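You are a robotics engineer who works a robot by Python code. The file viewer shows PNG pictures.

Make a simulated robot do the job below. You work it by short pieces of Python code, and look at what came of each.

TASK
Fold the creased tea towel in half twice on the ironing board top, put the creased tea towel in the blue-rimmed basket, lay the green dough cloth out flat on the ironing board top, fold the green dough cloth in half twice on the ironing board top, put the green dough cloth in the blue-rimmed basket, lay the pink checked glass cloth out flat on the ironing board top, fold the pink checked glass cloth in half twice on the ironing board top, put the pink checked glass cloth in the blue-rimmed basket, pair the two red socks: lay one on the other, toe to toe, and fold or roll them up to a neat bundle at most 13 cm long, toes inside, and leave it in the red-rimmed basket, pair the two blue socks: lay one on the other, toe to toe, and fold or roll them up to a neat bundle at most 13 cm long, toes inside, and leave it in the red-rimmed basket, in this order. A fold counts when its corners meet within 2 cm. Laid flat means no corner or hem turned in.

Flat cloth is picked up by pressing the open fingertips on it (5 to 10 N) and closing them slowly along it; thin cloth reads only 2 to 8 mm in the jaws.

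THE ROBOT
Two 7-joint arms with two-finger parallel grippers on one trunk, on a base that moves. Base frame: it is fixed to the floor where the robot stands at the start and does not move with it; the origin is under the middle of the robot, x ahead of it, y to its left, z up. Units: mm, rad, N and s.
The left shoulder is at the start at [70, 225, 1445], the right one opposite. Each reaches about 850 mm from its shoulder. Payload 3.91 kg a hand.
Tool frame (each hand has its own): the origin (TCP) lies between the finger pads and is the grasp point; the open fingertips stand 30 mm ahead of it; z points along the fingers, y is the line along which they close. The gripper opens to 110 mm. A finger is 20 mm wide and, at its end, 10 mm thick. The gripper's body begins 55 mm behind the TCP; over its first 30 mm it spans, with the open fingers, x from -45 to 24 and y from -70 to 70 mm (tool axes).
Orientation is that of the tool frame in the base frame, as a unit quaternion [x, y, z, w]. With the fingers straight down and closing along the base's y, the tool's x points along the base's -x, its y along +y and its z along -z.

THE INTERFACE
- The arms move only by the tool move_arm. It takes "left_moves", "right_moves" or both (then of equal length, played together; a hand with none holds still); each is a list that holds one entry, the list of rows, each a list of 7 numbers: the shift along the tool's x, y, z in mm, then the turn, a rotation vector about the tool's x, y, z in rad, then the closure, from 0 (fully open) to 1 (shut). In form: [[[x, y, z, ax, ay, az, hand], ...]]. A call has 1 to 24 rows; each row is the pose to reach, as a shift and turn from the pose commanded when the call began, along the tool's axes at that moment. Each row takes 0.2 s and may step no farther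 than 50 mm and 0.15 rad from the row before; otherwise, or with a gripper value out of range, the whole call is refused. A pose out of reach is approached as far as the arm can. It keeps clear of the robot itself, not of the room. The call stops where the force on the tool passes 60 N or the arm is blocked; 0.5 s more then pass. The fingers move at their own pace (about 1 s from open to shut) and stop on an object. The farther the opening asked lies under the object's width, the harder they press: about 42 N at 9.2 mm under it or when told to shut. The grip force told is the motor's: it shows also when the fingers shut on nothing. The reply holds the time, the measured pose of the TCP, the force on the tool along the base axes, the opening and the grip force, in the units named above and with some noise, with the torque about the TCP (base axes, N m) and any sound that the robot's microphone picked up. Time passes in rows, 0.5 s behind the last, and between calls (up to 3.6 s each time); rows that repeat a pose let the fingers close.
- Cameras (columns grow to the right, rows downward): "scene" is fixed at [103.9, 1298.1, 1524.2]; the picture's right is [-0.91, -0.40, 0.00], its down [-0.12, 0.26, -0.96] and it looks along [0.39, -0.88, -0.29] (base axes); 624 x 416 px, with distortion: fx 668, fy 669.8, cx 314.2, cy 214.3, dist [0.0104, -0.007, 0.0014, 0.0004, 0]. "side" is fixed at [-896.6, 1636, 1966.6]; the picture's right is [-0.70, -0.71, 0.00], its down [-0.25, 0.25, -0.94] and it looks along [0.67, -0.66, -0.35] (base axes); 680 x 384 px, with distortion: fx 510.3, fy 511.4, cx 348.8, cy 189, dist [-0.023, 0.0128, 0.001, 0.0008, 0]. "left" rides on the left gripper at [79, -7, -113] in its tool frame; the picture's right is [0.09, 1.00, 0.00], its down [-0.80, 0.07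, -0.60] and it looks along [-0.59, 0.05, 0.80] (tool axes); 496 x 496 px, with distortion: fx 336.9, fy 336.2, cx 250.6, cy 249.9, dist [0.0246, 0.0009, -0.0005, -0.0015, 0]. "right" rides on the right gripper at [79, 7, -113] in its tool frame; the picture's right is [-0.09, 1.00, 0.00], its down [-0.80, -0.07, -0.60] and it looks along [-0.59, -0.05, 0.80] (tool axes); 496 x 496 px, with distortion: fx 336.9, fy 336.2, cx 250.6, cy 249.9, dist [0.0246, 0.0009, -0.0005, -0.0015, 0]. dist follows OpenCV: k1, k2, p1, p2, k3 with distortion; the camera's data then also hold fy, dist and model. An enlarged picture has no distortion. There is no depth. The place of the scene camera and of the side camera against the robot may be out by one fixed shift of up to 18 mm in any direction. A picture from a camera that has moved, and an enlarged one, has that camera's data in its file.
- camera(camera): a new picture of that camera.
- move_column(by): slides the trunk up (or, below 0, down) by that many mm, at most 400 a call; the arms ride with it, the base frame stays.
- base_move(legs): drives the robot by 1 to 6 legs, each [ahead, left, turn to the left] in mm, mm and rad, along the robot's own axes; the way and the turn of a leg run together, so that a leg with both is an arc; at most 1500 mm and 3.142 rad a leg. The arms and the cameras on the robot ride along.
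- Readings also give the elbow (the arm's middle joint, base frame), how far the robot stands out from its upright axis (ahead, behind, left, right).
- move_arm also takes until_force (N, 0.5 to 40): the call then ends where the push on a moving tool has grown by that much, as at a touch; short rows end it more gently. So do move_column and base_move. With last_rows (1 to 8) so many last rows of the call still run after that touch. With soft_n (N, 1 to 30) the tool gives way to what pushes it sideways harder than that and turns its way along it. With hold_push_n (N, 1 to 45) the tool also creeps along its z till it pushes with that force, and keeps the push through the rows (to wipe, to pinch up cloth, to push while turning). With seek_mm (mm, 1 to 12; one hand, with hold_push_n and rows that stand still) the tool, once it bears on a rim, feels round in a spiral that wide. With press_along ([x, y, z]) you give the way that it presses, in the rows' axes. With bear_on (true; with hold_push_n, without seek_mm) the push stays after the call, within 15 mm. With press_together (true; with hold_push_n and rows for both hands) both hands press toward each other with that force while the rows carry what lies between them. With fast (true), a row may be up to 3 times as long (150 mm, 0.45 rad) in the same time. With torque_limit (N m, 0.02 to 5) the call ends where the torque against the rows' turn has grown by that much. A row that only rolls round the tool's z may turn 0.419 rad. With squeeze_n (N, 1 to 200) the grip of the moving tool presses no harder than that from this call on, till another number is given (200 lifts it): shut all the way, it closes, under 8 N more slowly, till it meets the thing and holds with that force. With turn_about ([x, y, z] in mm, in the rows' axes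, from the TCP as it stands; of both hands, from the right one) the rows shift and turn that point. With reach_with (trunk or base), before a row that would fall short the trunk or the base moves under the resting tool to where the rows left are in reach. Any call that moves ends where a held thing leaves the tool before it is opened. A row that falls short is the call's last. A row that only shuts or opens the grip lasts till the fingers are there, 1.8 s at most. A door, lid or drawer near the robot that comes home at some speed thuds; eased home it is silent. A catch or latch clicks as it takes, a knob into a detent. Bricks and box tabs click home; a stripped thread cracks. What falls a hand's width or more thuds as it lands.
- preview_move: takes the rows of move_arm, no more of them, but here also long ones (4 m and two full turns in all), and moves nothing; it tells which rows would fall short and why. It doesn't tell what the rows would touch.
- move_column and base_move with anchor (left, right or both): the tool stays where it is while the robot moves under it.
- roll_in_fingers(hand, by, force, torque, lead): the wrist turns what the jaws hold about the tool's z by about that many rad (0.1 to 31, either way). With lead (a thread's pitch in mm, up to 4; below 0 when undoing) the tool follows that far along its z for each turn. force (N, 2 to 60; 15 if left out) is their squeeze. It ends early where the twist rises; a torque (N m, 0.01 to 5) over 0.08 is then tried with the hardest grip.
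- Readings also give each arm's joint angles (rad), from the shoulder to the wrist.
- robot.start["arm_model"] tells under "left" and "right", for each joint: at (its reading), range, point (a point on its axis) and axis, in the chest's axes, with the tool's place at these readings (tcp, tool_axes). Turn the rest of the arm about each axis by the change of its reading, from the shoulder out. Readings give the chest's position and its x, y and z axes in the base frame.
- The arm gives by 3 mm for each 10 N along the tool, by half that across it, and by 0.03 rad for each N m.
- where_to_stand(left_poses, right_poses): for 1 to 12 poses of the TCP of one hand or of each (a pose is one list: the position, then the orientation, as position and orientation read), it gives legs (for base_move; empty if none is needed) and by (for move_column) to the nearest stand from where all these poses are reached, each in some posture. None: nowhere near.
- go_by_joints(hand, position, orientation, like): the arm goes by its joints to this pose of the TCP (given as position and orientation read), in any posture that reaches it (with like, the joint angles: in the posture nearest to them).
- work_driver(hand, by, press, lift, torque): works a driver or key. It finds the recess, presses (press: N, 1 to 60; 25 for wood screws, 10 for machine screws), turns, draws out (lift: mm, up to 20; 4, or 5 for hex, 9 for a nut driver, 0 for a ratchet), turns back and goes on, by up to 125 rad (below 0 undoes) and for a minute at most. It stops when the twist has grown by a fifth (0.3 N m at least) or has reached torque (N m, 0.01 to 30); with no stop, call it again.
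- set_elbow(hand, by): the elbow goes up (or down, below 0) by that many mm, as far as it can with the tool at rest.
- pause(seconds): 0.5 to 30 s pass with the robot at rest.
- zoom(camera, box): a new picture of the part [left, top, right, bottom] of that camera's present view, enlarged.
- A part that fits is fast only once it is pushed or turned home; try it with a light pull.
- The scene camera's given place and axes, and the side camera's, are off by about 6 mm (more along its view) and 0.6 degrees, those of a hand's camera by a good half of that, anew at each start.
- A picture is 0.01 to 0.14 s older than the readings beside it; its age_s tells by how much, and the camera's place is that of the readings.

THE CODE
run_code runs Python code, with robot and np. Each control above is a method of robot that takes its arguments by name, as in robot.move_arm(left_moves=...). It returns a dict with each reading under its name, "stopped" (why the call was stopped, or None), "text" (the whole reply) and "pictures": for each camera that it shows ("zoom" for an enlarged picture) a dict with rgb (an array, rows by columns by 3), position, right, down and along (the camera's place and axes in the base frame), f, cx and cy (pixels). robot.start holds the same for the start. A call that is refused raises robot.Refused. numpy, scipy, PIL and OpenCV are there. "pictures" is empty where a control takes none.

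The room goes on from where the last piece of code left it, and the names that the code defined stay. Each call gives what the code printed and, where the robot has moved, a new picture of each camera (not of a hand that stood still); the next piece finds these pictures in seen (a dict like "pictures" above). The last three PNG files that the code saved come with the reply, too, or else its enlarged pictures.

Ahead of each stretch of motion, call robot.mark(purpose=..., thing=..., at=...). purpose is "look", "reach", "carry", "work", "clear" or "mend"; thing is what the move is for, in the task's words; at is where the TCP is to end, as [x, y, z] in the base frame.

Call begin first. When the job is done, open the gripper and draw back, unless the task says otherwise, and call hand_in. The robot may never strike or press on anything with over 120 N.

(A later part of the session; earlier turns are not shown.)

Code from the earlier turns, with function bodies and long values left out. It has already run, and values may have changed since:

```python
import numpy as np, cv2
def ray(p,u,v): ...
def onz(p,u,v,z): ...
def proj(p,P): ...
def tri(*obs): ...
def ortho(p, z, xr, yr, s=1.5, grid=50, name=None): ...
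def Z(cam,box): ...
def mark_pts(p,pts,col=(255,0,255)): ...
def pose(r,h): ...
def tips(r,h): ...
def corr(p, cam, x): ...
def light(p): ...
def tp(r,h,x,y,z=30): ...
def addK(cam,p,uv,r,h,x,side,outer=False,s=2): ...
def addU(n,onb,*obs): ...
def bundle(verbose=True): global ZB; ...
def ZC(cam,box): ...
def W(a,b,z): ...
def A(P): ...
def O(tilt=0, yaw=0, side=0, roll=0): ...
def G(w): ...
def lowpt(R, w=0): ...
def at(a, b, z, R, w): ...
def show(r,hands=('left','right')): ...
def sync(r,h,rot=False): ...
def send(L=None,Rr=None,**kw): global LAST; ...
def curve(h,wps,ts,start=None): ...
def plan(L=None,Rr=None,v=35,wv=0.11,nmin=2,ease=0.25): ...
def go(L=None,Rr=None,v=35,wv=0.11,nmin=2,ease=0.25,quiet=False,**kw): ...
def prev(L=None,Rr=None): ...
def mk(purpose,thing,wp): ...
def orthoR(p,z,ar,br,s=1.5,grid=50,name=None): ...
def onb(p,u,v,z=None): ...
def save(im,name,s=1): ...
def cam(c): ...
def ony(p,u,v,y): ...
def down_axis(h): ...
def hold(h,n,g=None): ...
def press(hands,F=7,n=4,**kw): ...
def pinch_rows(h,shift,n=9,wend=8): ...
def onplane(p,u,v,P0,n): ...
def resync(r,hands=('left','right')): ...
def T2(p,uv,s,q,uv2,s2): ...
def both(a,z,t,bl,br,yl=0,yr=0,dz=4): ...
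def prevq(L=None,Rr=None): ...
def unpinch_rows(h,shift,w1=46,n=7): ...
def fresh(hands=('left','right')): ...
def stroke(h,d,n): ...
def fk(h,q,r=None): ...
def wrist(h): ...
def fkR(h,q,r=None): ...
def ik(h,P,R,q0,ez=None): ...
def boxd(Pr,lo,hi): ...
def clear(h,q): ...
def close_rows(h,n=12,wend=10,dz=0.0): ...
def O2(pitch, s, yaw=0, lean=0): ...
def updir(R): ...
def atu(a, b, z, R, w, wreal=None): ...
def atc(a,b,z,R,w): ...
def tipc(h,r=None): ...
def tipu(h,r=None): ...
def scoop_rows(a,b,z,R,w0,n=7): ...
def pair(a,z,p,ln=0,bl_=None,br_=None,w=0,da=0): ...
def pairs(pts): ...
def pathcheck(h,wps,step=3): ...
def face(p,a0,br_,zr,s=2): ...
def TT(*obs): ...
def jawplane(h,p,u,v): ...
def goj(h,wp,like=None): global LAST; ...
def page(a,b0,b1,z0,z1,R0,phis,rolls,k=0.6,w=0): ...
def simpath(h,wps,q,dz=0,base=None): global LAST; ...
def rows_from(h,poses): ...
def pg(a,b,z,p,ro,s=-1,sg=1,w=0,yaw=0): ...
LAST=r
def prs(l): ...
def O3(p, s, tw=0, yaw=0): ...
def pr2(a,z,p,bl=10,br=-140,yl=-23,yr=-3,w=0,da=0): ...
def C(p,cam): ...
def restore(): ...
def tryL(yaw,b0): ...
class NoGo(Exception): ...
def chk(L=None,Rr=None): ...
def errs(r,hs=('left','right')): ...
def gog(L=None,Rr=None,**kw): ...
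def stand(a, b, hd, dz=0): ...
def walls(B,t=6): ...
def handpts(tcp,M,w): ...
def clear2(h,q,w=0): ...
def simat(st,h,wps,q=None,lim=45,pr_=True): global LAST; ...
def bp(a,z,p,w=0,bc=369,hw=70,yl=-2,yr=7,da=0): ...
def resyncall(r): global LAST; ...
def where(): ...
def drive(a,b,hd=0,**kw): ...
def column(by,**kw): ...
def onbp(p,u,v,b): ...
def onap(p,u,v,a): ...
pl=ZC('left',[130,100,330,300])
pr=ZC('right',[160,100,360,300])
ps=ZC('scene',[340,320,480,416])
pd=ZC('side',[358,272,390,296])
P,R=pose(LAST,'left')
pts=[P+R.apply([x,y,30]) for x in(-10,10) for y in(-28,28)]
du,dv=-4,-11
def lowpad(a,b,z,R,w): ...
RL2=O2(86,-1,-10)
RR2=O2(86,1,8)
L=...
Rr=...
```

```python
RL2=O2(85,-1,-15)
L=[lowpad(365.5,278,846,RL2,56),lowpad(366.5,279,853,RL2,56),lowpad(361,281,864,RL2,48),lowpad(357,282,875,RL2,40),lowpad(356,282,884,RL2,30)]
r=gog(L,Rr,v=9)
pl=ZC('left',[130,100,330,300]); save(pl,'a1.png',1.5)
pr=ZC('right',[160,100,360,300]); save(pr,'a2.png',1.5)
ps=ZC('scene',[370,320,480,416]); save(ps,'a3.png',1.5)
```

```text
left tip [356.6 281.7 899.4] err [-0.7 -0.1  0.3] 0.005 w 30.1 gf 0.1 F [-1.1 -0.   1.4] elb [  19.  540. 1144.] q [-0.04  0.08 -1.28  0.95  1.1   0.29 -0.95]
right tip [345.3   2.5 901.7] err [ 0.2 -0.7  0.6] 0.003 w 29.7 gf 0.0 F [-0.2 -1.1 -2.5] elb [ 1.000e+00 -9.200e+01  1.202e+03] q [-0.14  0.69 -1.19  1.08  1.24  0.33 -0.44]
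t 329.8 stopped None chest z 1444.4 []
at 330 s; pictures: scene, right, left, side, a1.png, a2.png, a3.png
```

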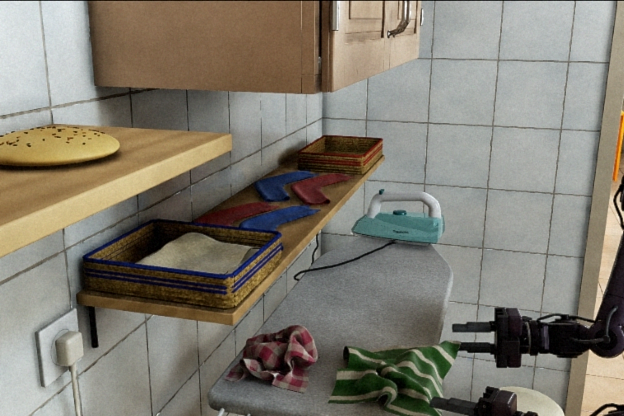

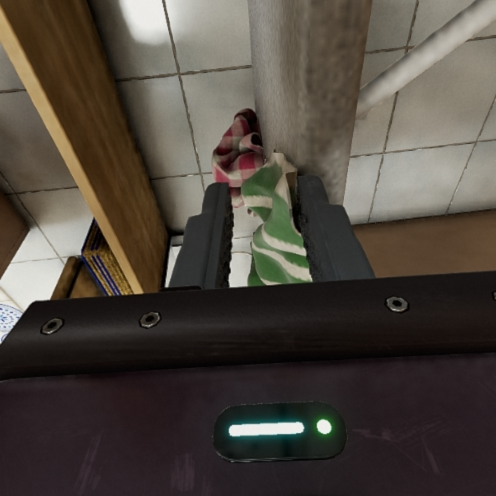

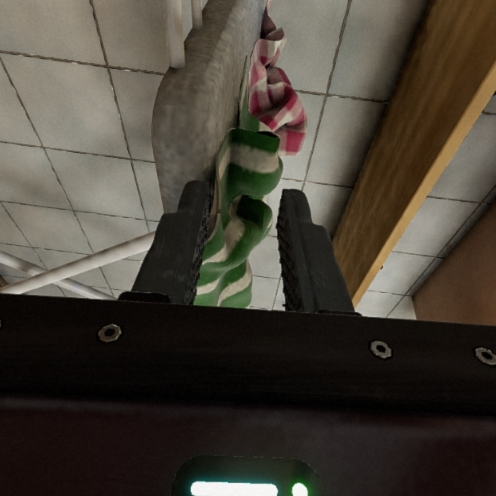

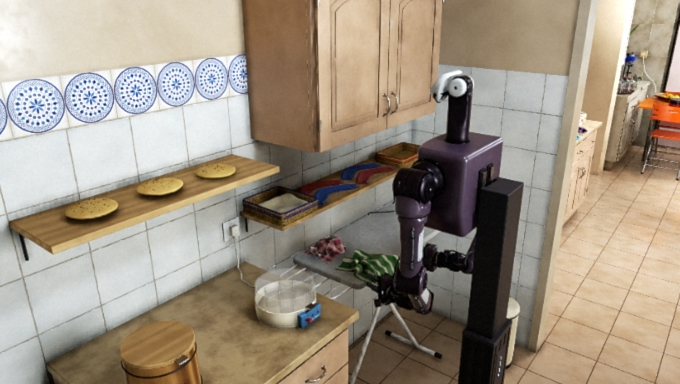

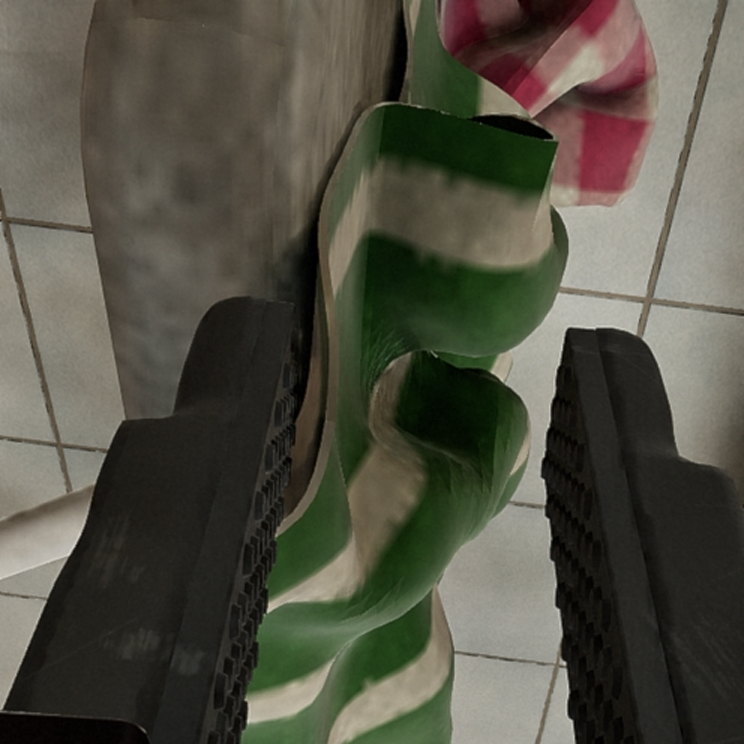

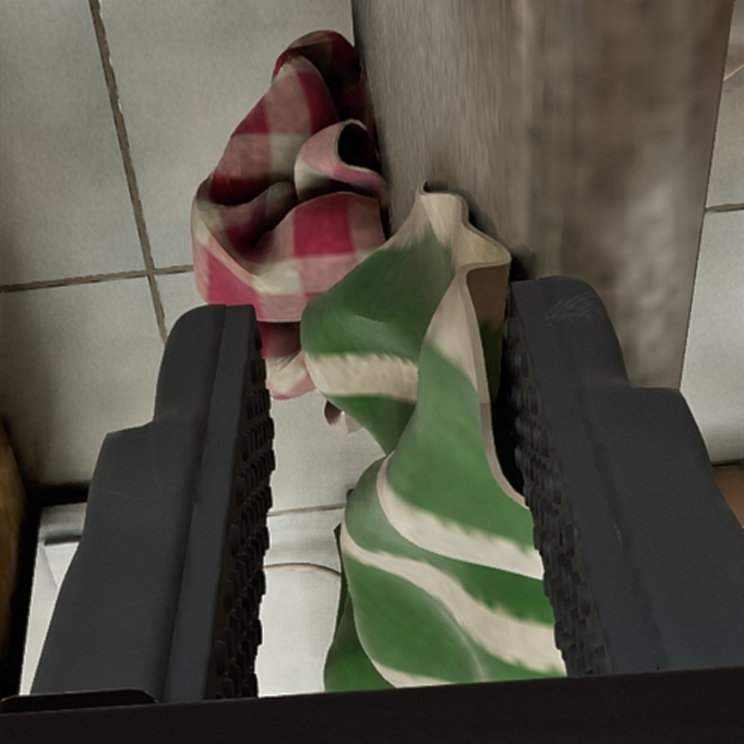

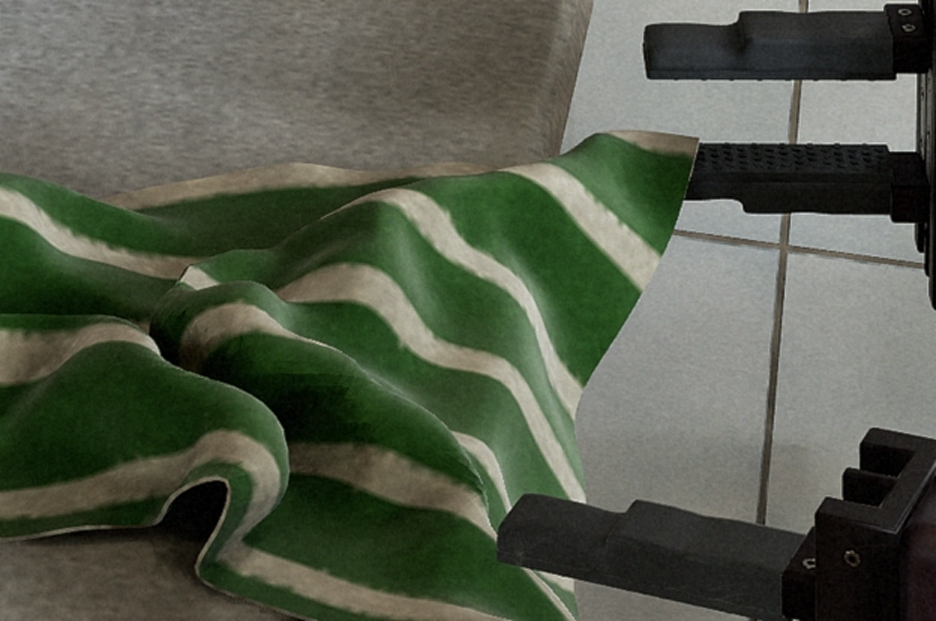

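```python
ws=(20,10,0,0,0)
r=send([lowpad(356,282,884,RL2,w) for w in ws],[lowpad(344,3,886,RR2,w) for w in ws]); show(r)
def pr3(a,z,p,bl,br,w=0,yl=-15,yr=8,da=0): return atc(a,bl,z,O3(p,-1,yl),w),atc(a+da,br,z,O3(p,1,yr),w)
L,Rr=prs([pr3(375,950,83,290,5,da=-6),pr3(410,1080,82,315,27),pr3(430,1230,85,340,50)])
print(prevq(L,Rr)); simat(None,'left',L); simat(None,'right',Rr)
```

```text
left tip [355.1 282.3 884.4] err [-0.9  0.2  0.4] 0.004 w 1.3 gf 41.8 F [-0.8  1.2  2.6] elb [  20.  524. 1144.] q [-0.04  0.03 -1.25  0.83  1.1   0.35 -0.91]
right tip [343.8   2.9 887.1] err [-0.2 -0.1  1. ] 0.007 w 1.8 gf 42.3 F [-1.9 -0.8 -0.7] elb [ 1.000e+00 -7.600e+01  1.191e+03] q [-0.13  0.62 -1.17  0.97  1.24  0.38 -0.41]
t 330.9 stopped None chest z 1444.4 []
ok
   l 0.0 [-0.02, 0.26, -1.3, 1.31, 1.03, 0.11, -1.07] el [23.0, 590.0, 1150.0] wr [164.0, 347.0, 976.0] {}
   l 0.0 [0.03, 0.49, -1.26, 1.87, 0.97, -0.19, -1.29] el [40.0, 658.0, 1173.0] wr [200.0, 372.0, 1110.0] {}
   l 0.0 [0.12, 0.6, -1.16, 2.27, 0.97, -0.47, -1.5] el [62.0, 686.0, 1190.0] wr [218.0, 397.0, 1249.0] {}
   r 0.0 [-0.12, 0.9, -1.2, 1.43, 1.13, 0.17, -0.55] el [8.0, -141.0, 1243.0] wr [153.0, -26.0, 976.0] {}
   r 0.0 [-0.07, 1.21, -1.15, 1.97, 1.03, -0.1, -0.7] el [25.0, -192.0, 1322.0] wr [194.0, -4.0, 1110.0] {}
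   r 0.0 [0.02, 1.49, -1.05, 2.38, 1.01, -0.35, -0.75] el [36.0, -215.0, 1402.0] wr [213.0, 19.0, 1249.0] {}
at 331 s; pictures: scene, right, left, side
```

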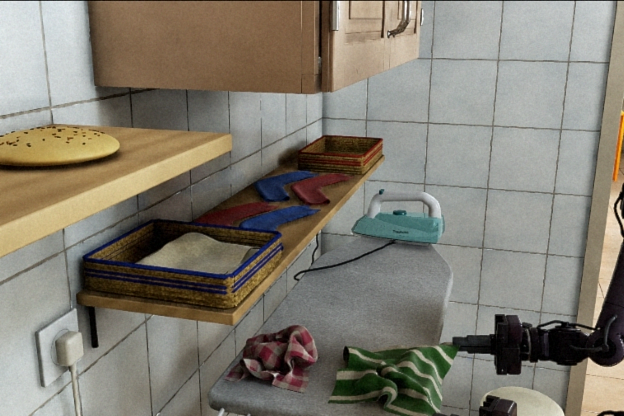

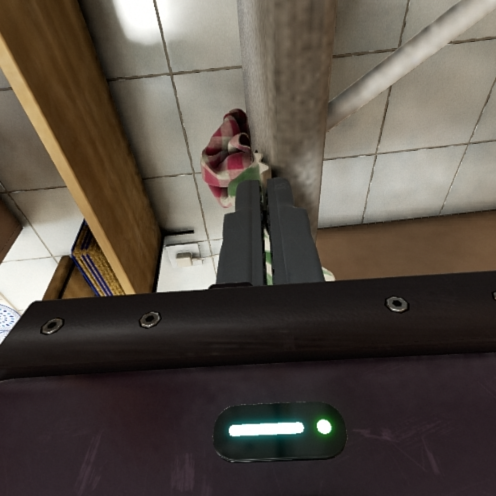

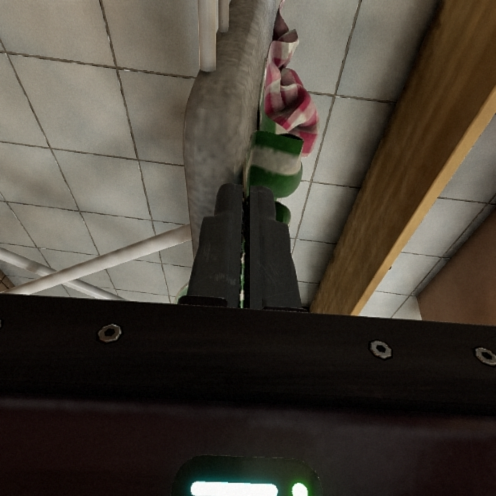

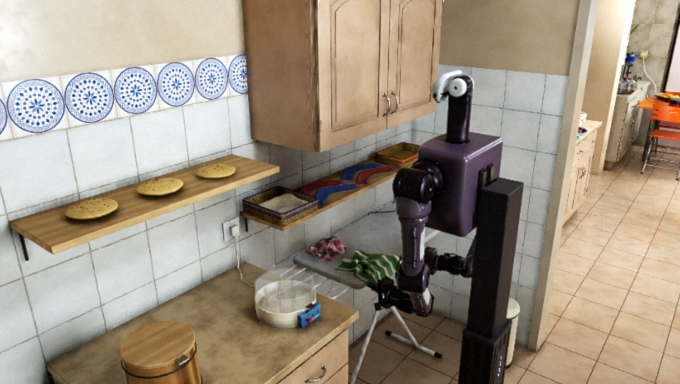

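```python
L,Rr=prs([pr3(375,950,83,290,5,da=-6),pr3(410,1080,82,315,27),pr3(425,1215,85,335,47)])
mk('carry','green dough cloth',L[-1])
r=gog(L,Rr,v=35)
ps=ZC('scene',[300,170,520,416]); save(ps,'a1.png',1.6)
pd=ZC('side',[320,180,440,290]); save(pd,'a2.png',1.5)
```

```text
left tip [ 424.   335.5 1214.3] err [-1.   0.6 -0.8] 0.005 w 1.3 gf 42.0 F [-2.1  0.2  1.4] elb [  66.  689. 1189.] q [ 0.13  0.6  -1.24  2.25  1.03 -0.42 -1.5 ]
right tip [ 425.    48.4 1216. ] err [-0.   1.4  0.9] 0.004 w 1.8 gf 42.0 F [-0.7 -0.6 -0.9] elb [  37. -213. 1398.] q [ 0.    1.48 -1.09  2.36  1.06 -0.29 -0.77]
t 334.5 stopped None chest z 1444.0 []
at 335 s; pictures: scene, right, left, side, a1.png, a2.png
```

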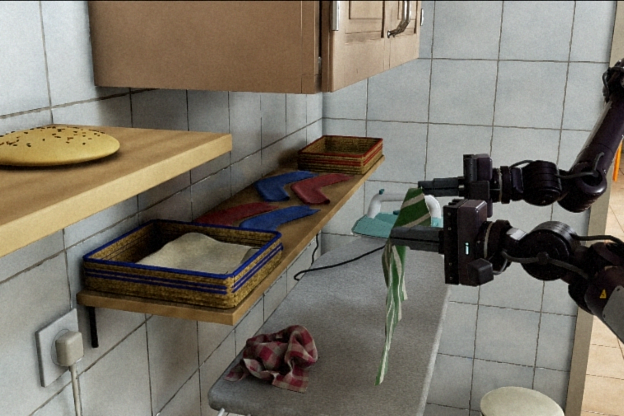

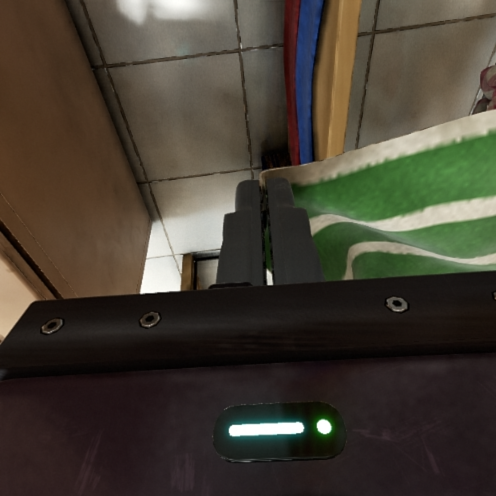

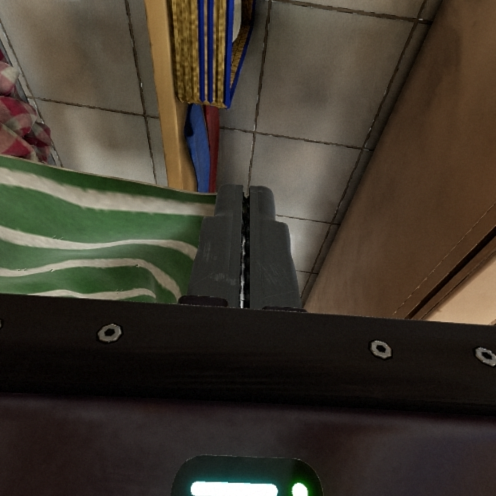

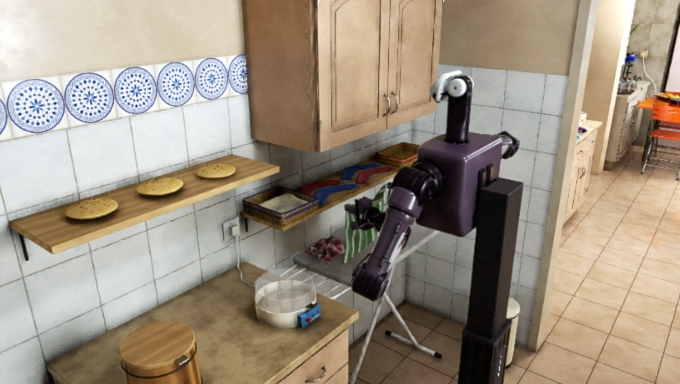

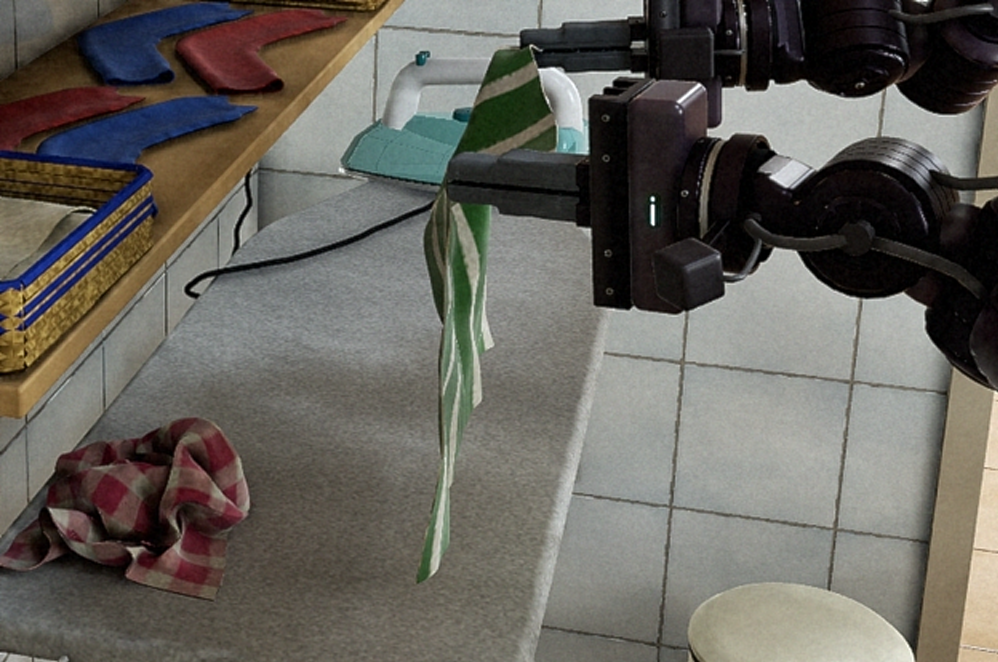

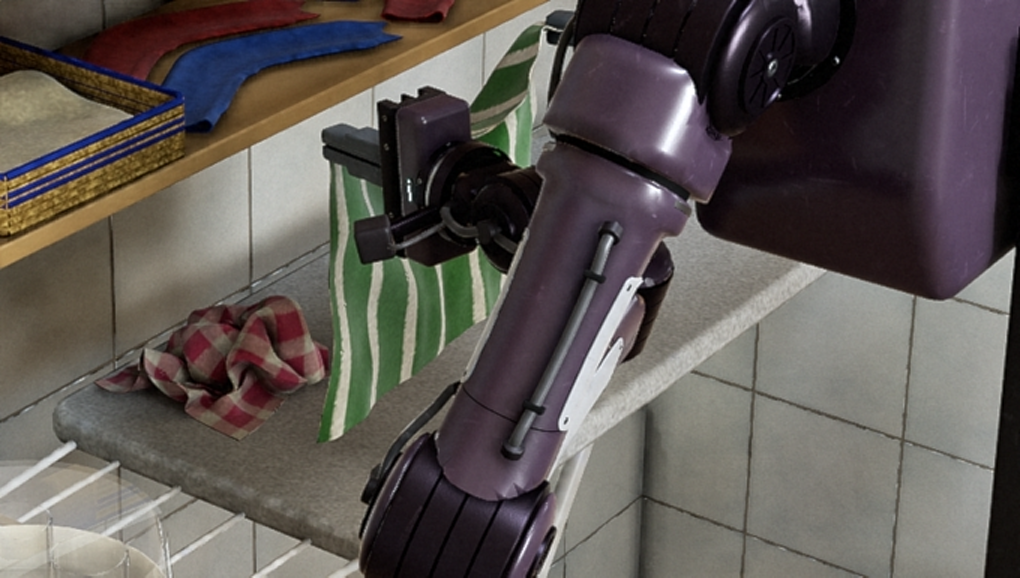

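```python
print(TT((ps,418/1.6,583/1.6),(pd,317/1.5,442/1.5)))
print(onbp(ps,493/1.6,347/1.6,50),onbp(ps,493/1.6,347/1.6,70))
a1=ZC('scene',[372,205,442,265]); save(a1,'a1.png',1.5)
a2=ZC('side',[350,195,385,225]); save(a2,'a2.png',1.2)
a3=ZC('left',[170,150,310,310]); save(a3,'a3.png',1.5)
```

```text
(array([433.1, 343.3, 968.3]), [0.1, 0.1])
[432.3  50.  994. ] [ 429.9   70.  1002.7]
at 337 s; pictures: a1.png, a2.png, a3.png
```

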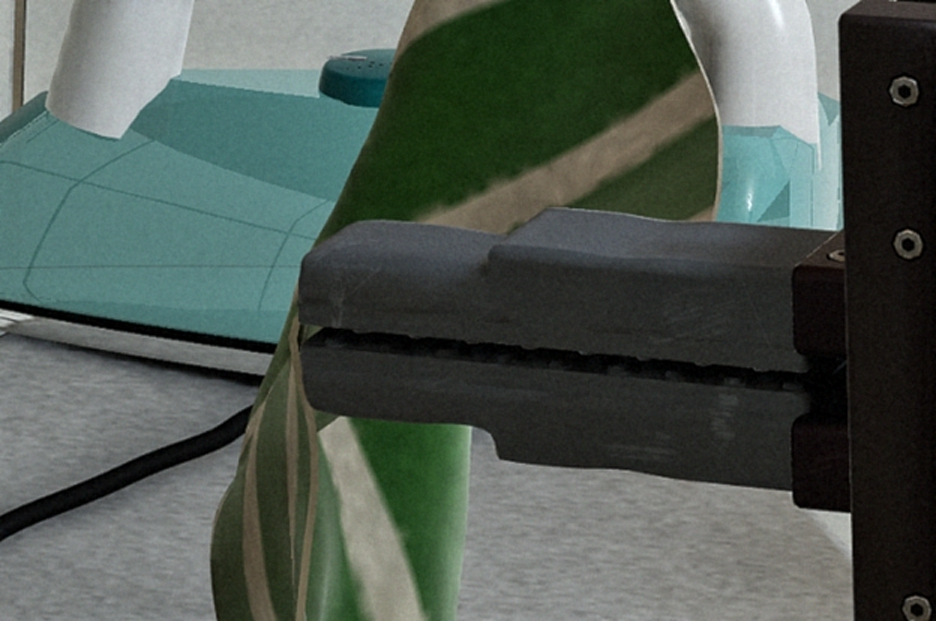

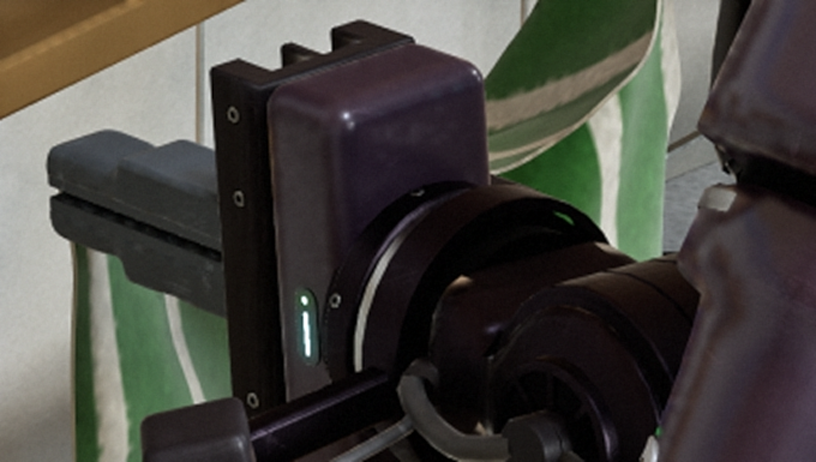

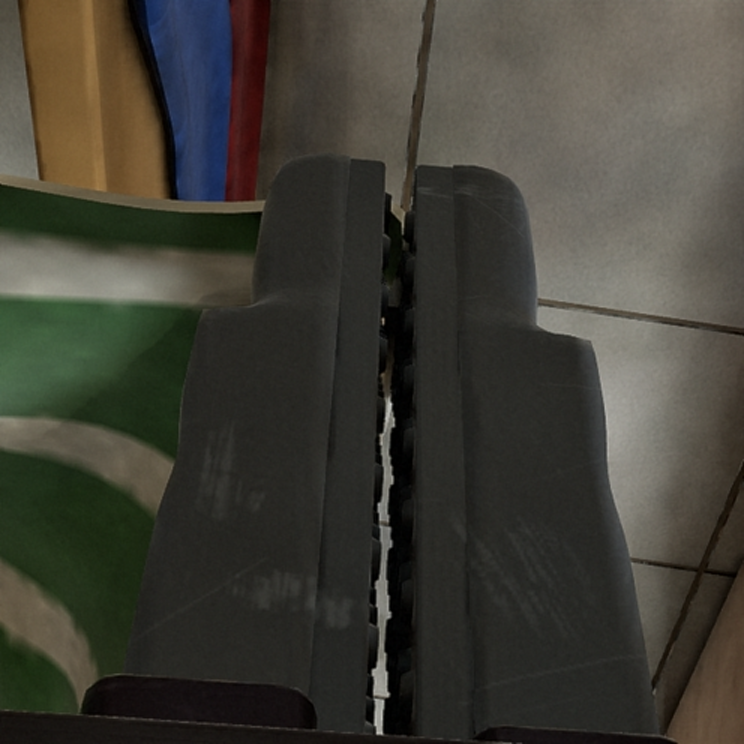

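```python
r=drive(-30,-15,0); show(r)
pd=ZC('side',[365,160,465,260]); save(pd,'a2.png',1.6)
ps=ZC('scene',[370,170,500,340]); save(ps,'a1.png',1.6)
```

```text
base (array([-31.4, -13.9]), 0.55) None
left tip [ 436.6   20.  1214.4] err [0. 0. 0.] 0.0 w 1.3 gf 41.9 F [-0.  -0.2  1.6] elb [  76.  368. 1190.] q [ 0.13  0.6  -1.23  2.25  1.03 -0.42 -1.5 ]
right tip [ 439.9 -267.1 1216.6] err [0. 0. 0.] 0.0 w 1.8 gf 42.2 F [ 0.2 -0.7 -1.5] elb [  55. -534. 1397.] q [ 0.    1.47 -1.1   2.36  1.06 -0.3  -0.78]
t 339.4 stopped None chest z 1444.0 []
at 340 s; pictures: scene, right, left, side, a2.png, a1.png
```

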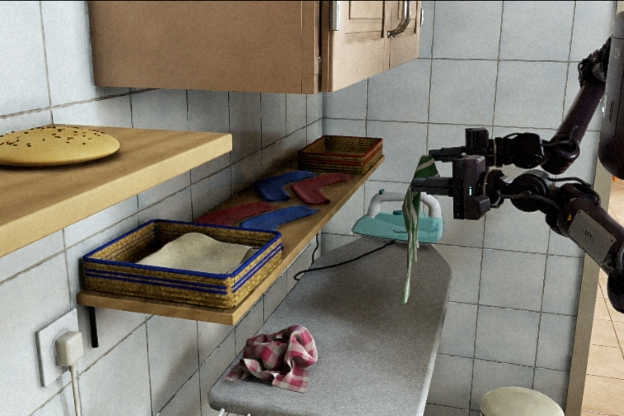

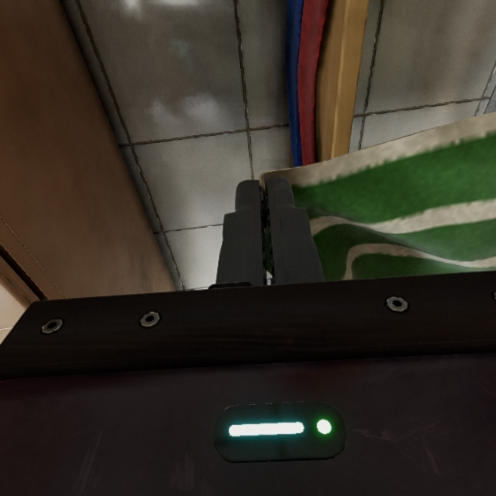

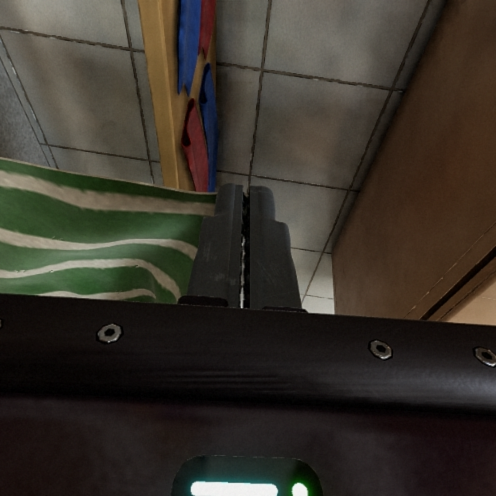

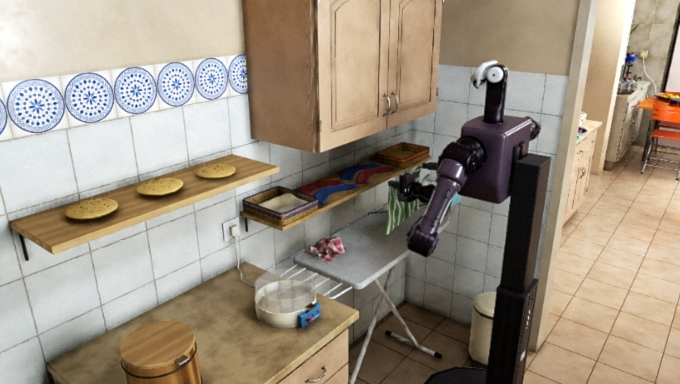

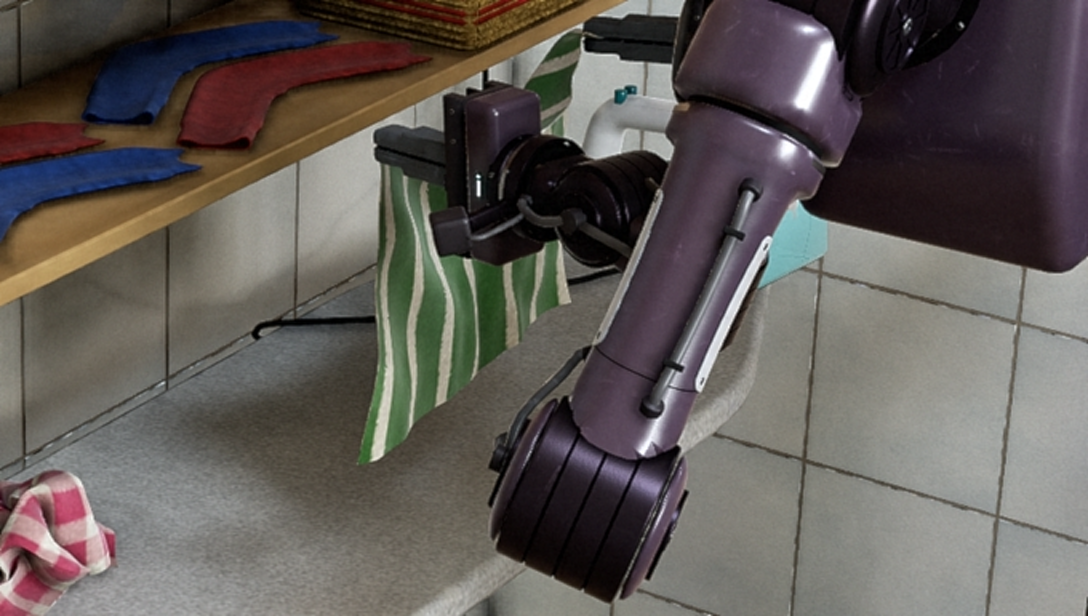

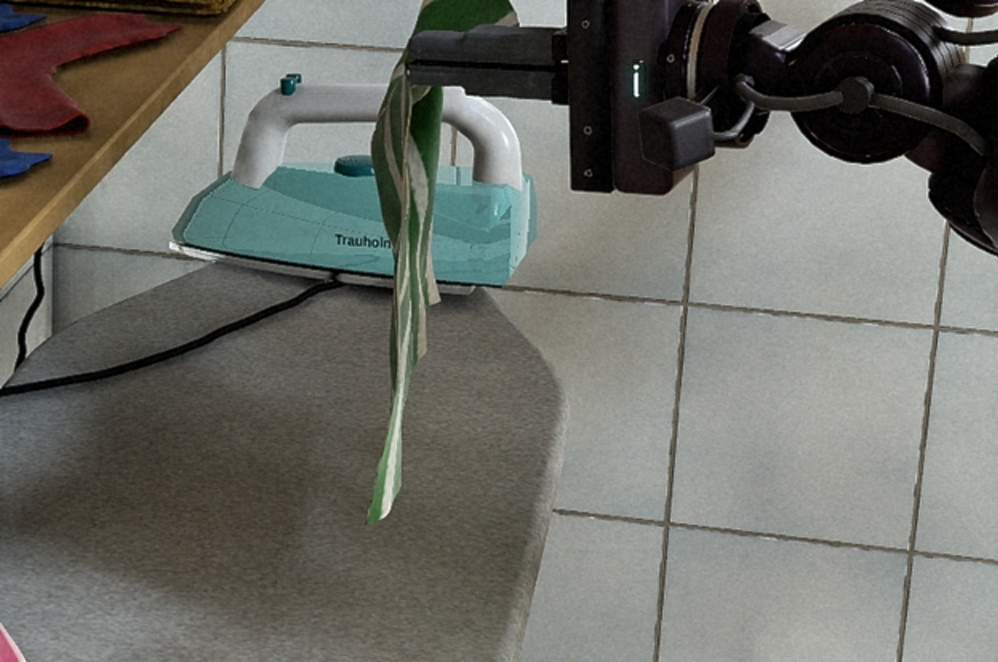

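```python
c1=TT((ps,366/1.6,524/1.6),(pd,359/1.6,463/1.6)); c2=TT((ps,440/1.6,301/1.6),(pd,571/1.6,303/1.6)); print(c1,c2,np.linalg.norm(c1[0]-c2[0]))
print([onap(pd,u/1.6,v/1.6,440) for u,v in((380,458),(408,435),(445,402),(478,372),(520,342),(537,318),(571,303))])
```

```text
(array([449.1,  18.3, 965.5]), [0.8, 0.8]) (array([ 450.1, -287.6,  986.2]), [0.1, 0.1]) 306.6012067817086
[array([440. ,   4.7, 966. ]), array([440. , -32.7, 970.2]), array([440. , -83.3, 978.1]), array([ 440. , -129.7,  985.8]), array([ 440. , -191.2,  988.9]), array([ 440. , -215.8, 1000.5]), array([ 440. , -268.9,  995.1])]
at 340 s; pictures: none, as the robot has not moved
```

```python
BL,BR=45,-251
pts=[(385,1195,87,-3),(345,1150,88,-8),(338,1085,85,-10),(400,1052,72,-13),(480,1000,56,-15),(555,955,46,-15),(600,932,41,-15)]
L,Rr=prs([pr3(a,z,p,BL,BR,yl=-13,yr=6,da=d) for a,z,p,d in pts])
L[0],Rr[0]=pr3(385,1195,87,34,-259,yl=-14,yr=7,da=-3)
print(prevq(L,Rr)); simat(None,'left',L); simat(None,'right',Rr)
```

```text
ok
   l 0.0 [0.01, 0.67, -1.32, 2.28, 1.12, -0.22, -1.54] el [42.0, 385.0, 1198.0] wr [172.0, 87.0, 1206.0] {}
   l 0.0 [-0.09, 0.7, -1.39, 2.19, 1.2, -0.03, -1.47] el [16.0, 391.0, 1203.0] wr [131.0, 95.0, 1158.0] {}
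   l 0.0 [-0.11, 0.66, -1.39, 2.0, 1.18, 0.0, -1.33] el [10.0, 381.0, 1196.0] wr [125.0, 95.0, 1104.0] {}
   l 0.0 [0.0, 0.66, -1.26, 1.99, 0.96, -0.35, -1.2] el [41.0, 381.0, 1195.0] wr [196.0, 95.0, 1118.0] {}
   l 0.0 [0.13, 0.58, -1.02, 1.82, 0.43, -0.66, -0.88] el [80.0, 363.0, 1187.0] wr [302.0, 95.0, 1120.0] {}
   l 0.0 [0.27, 0.39, -0.82, 1.5, -0.01, -0.68, -0.7] el [125.0, 316.0, 1176.0] wr [401.0, 95.0, 1104.0] {}
   l 0.0 [0.41, 0.27, -0.74, 1.23, -0.18, -0.65, -0.67] el [165.0, 281.0, 1181.0] wr [459.0, 95.0, 1094.0] {'board': 44}
   r 0.0 [-0.14, 1.38, -1.21, 2.38, 1.27, -0.13, -0.97] el [40.0, -528.0, 1368.0] wr [164.0, -286.0, 1206.0] {}
   r 0.0 [-0.24, 1.23, -1.29, 2.27, 1.38, 0.05, -1.03] el [20.0, -513.0, 1327.0] wr [118.0, -274.0, 1158.0] {}
   r 0.0 [-0.24, 1.11, -1.3, 2.07, 1.35, 0.05, -0.95] el [12.0, -497.0, 1297.0] wr [110.0, -274.0, 1104.0] {}
   r 0.0 [-0.1, 1.16, -1.21, 2.09, 1.04, -0.28, -0.83] el [37.0, -505.0, 1308.0] wr [179.0, -274.0, 1120.0] {}
   r 0.0 [0.12, 1.11, -1.05, 1.94, 0.42, -0.55, -0.5] el [71.0, -498.0, 1298.0] wr [284.0, -274.0, 1122.0] {}
   r 0.0 [0.32, 0.91, -0.95, 1.64, -0.08, -0.55, -0.31] el [117.0, -462.0, 1261.0] wr [383.0, -274.0, 1107.0] {}
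   r 0.0 [0.46, 0.76, -0.93, 1.39, -0.28, -0.51, -0.3] el [155.0, -430.0, 1245.0] wr [441.0, -274.0, 1097.0] {}
at 340 s; pictures: scene, side
```

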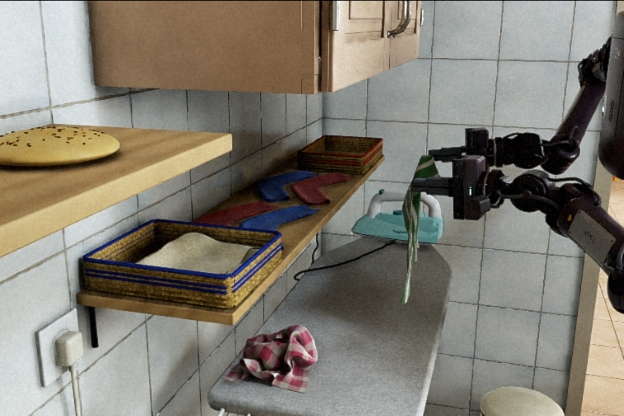

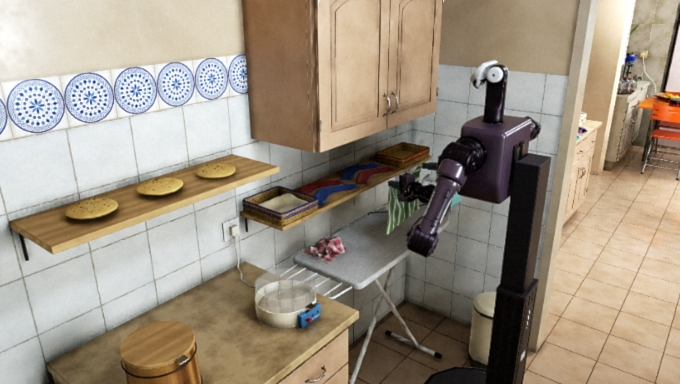

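```python
pts=[(385,1195,87,-3),(336,1155,88,-6),(328,1085,85,-8),(400,1050,72,-13),(480,1000,56,-15),(555,955,46,-15),(598,932,41,-15)]
L,Rr=prs([pr3(a,z,p,BL,BR,yl=-13,yr=6,da=d) for a,z,p,d in pts])
L[0],Rr[0]=pr3(385,1195,87,34,-259,yl=-14,yr=7,da=-3)
mk('work','green dough cloth',L[-1])
r=gog(L,Rr,v=24)
ps=ZC('scene',[290,240,480,380]); save(ps,'a1.png',1.6)
pd=ZC('side',[345,200,450,275]); save(pd,'a2.png',1.5)
save(orthoR(ps,881,(320,680),(-320,120),2),'a3.png')
```

```text
left tip [601.3  52.8 930.2] err [ 1.8 -2.  -0.2] 0.003 w 1.3 gf 41.9 F [ 0.9 -0.   2. ] elb [ 170.  293. 1186.] q [ 0.43  0.32 -0.82  1.26 -0.18 -0.65 -0.59]
right tip [ 585.3 -263.6  929.9] err [ 1.6 -2.7 -1.3] 0.004 w 1.8 gf 41.9 F [-1.9 -1.  -1.6] elb [ 137. -423. 1227.] q [ 0.34  0.71 -0.75  1.42 -0.29 -0.54 -0.42]
t 347.4 stopped None chest z 1443.8 []
at 348 s; pictures: scene, right, left, side, a1.png, a2.png, a3.png
```

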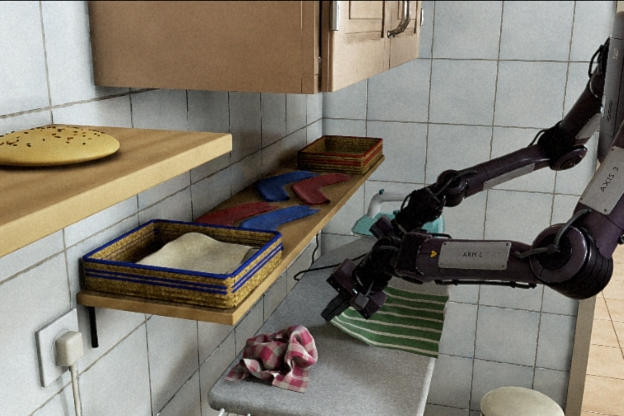

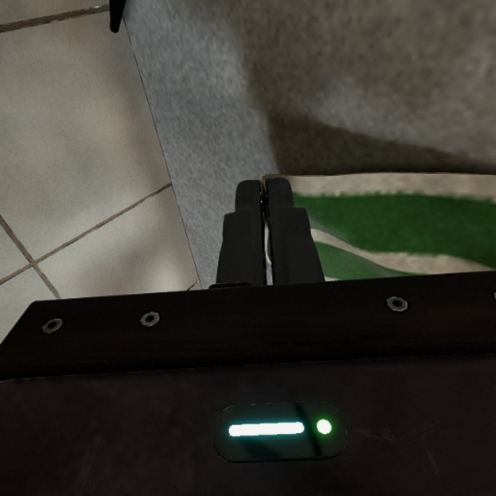

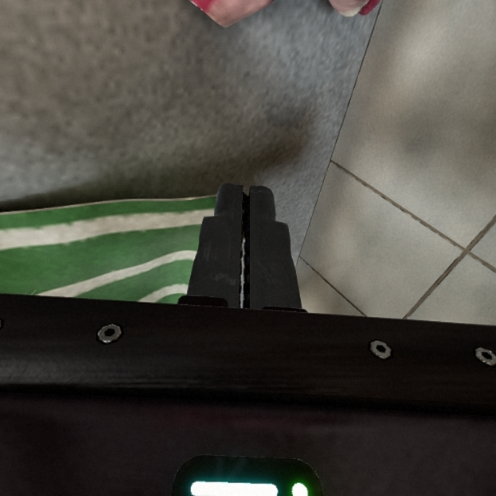

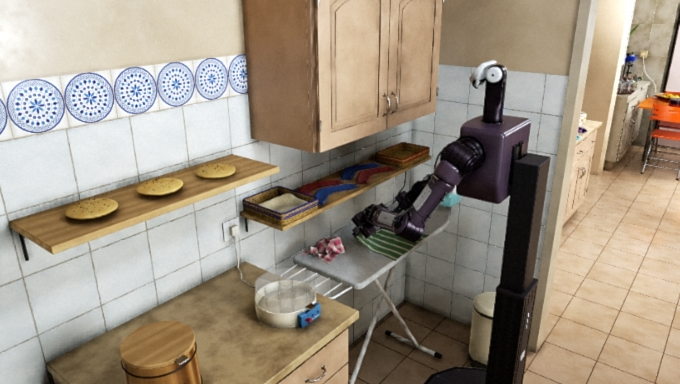

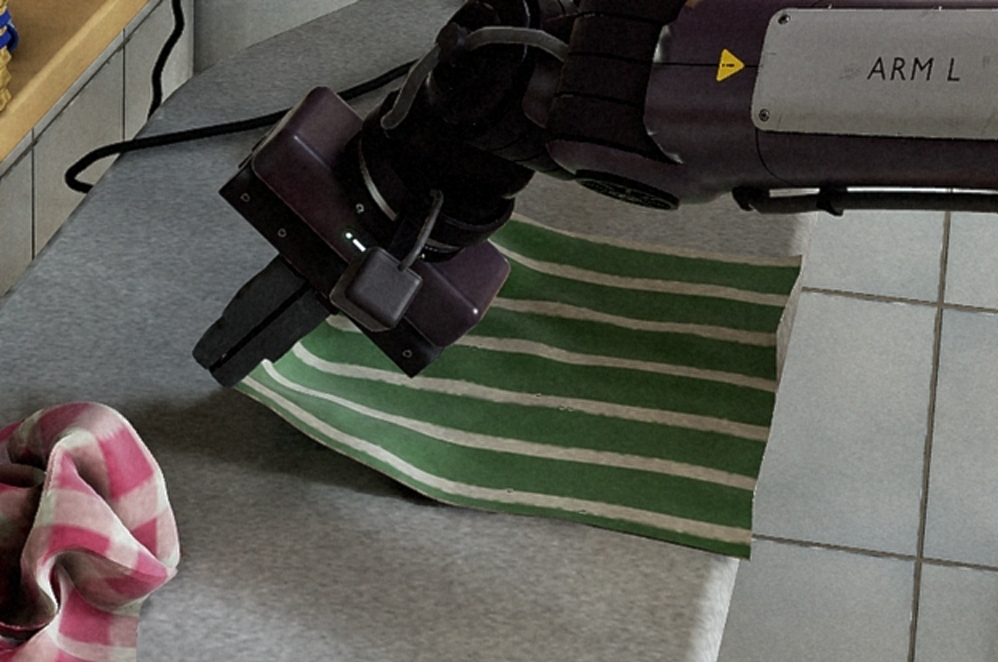

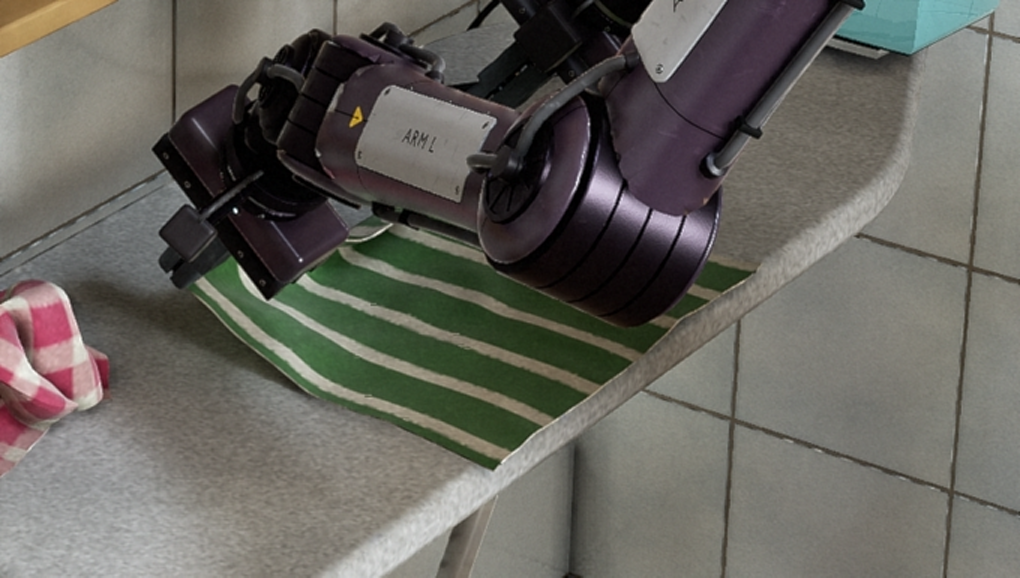

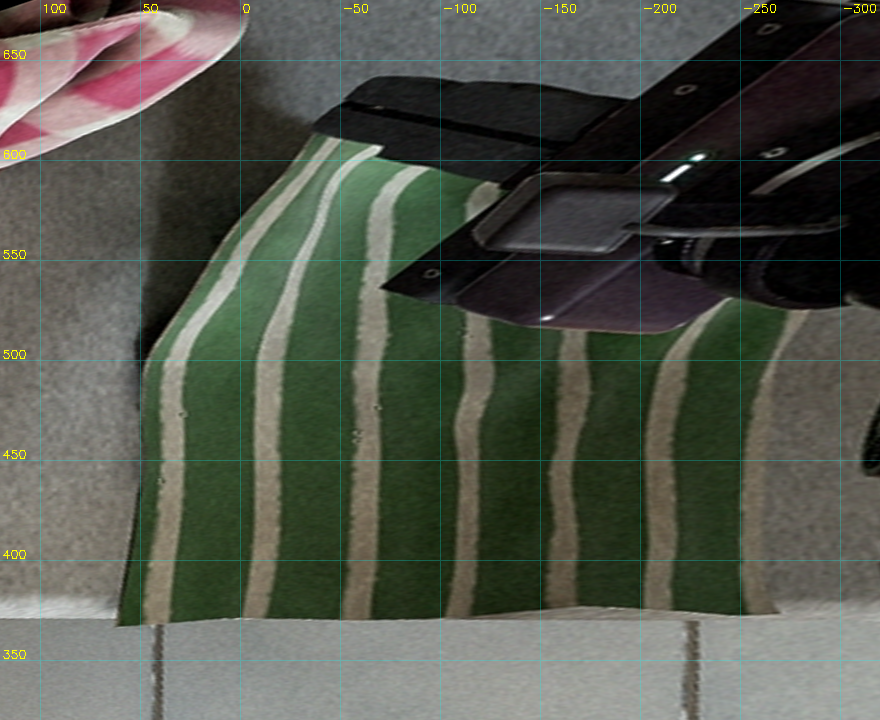

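```python
fresh()
def lp3(a,z,p,bl,br,w,yl=-13,yr=6,da=0): return lowpad(a,bl,z,O3(p,-1,yl),w),lowpad(a+da,br,z,O3(p,1,yr),w)
L,Rr=prs([lp3(614,924,40,47,-255,0,da=-15)])
r=gog(L,Rr,v=8,quiet=True)
mk('clear','green dough cloth',lp3(650,940,40,47,-255,30)[0])
L,Rr=prs([lp3(614,924,40,47,-255,14,da=-15),lp3(615,924,40,47,-255,28,da=-15),lp3(617,924,40,47,-255,28,da=-15),lp3(626,925,40,47,-255,28,da=-13),lp3(638,928,40,47,-255,28,da=-10),lp3(648,936,40,47,-255,28,da=-8),lp3(650,948,41,47,-255,28,da=-8)])
chk(L,Rr); simat(None,'left',L[-1:]); simat(None,'right',Rr[-1:])
r=send(L,Rr); show(r)
ps=ZC('scene',[290,240,480,380]); save(ps,'a1.png',1.6)
pd=ZC('side',[345,200,450,275]); save(pd,'a2.png',1.5)
```

```text
l 0.0 [0.6, 0.22, -0.76, 1.04, -0.29, -0.61, -0.6] el [216.0, 265.0, 1207.0] wr [520.0, 97.0, 1119.0] {'shelf': 20}
   r 0.0 [0.54, 0.59, -0.73, 1.18, -0.41, -0.52, -0.46] el [191.0, -393.0, 1231.0] wr [509.0, -278.0, 1122.0] {'shelf': 22}
left tip [660.9  56.9 956.4] err [-1.1  0.   1. ] 0.004 w 28.4 gf 0.1 F [0.6 1.4 1.7] elb [ 212.  270. 1206.] q [ 0.58  0.23 -0.76  1.08 -0.29 -0.63 -0.59]
right tip [ 652.2 -264.   956.6] err [-1.   0.9  0.3] 0.006 w 27.7 gf 0.0 F [-1.7 -0.2 -1.5] elb [ 185. -395. 1232.] q [ 0.53  0.6  -0.73  1.21 -0.42 -0.52 -0.44]
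t 351.9 stopped None chest z 1443.8 []
at 352 s; pictures: scene, right, left, side, a1.png, a2.png
```

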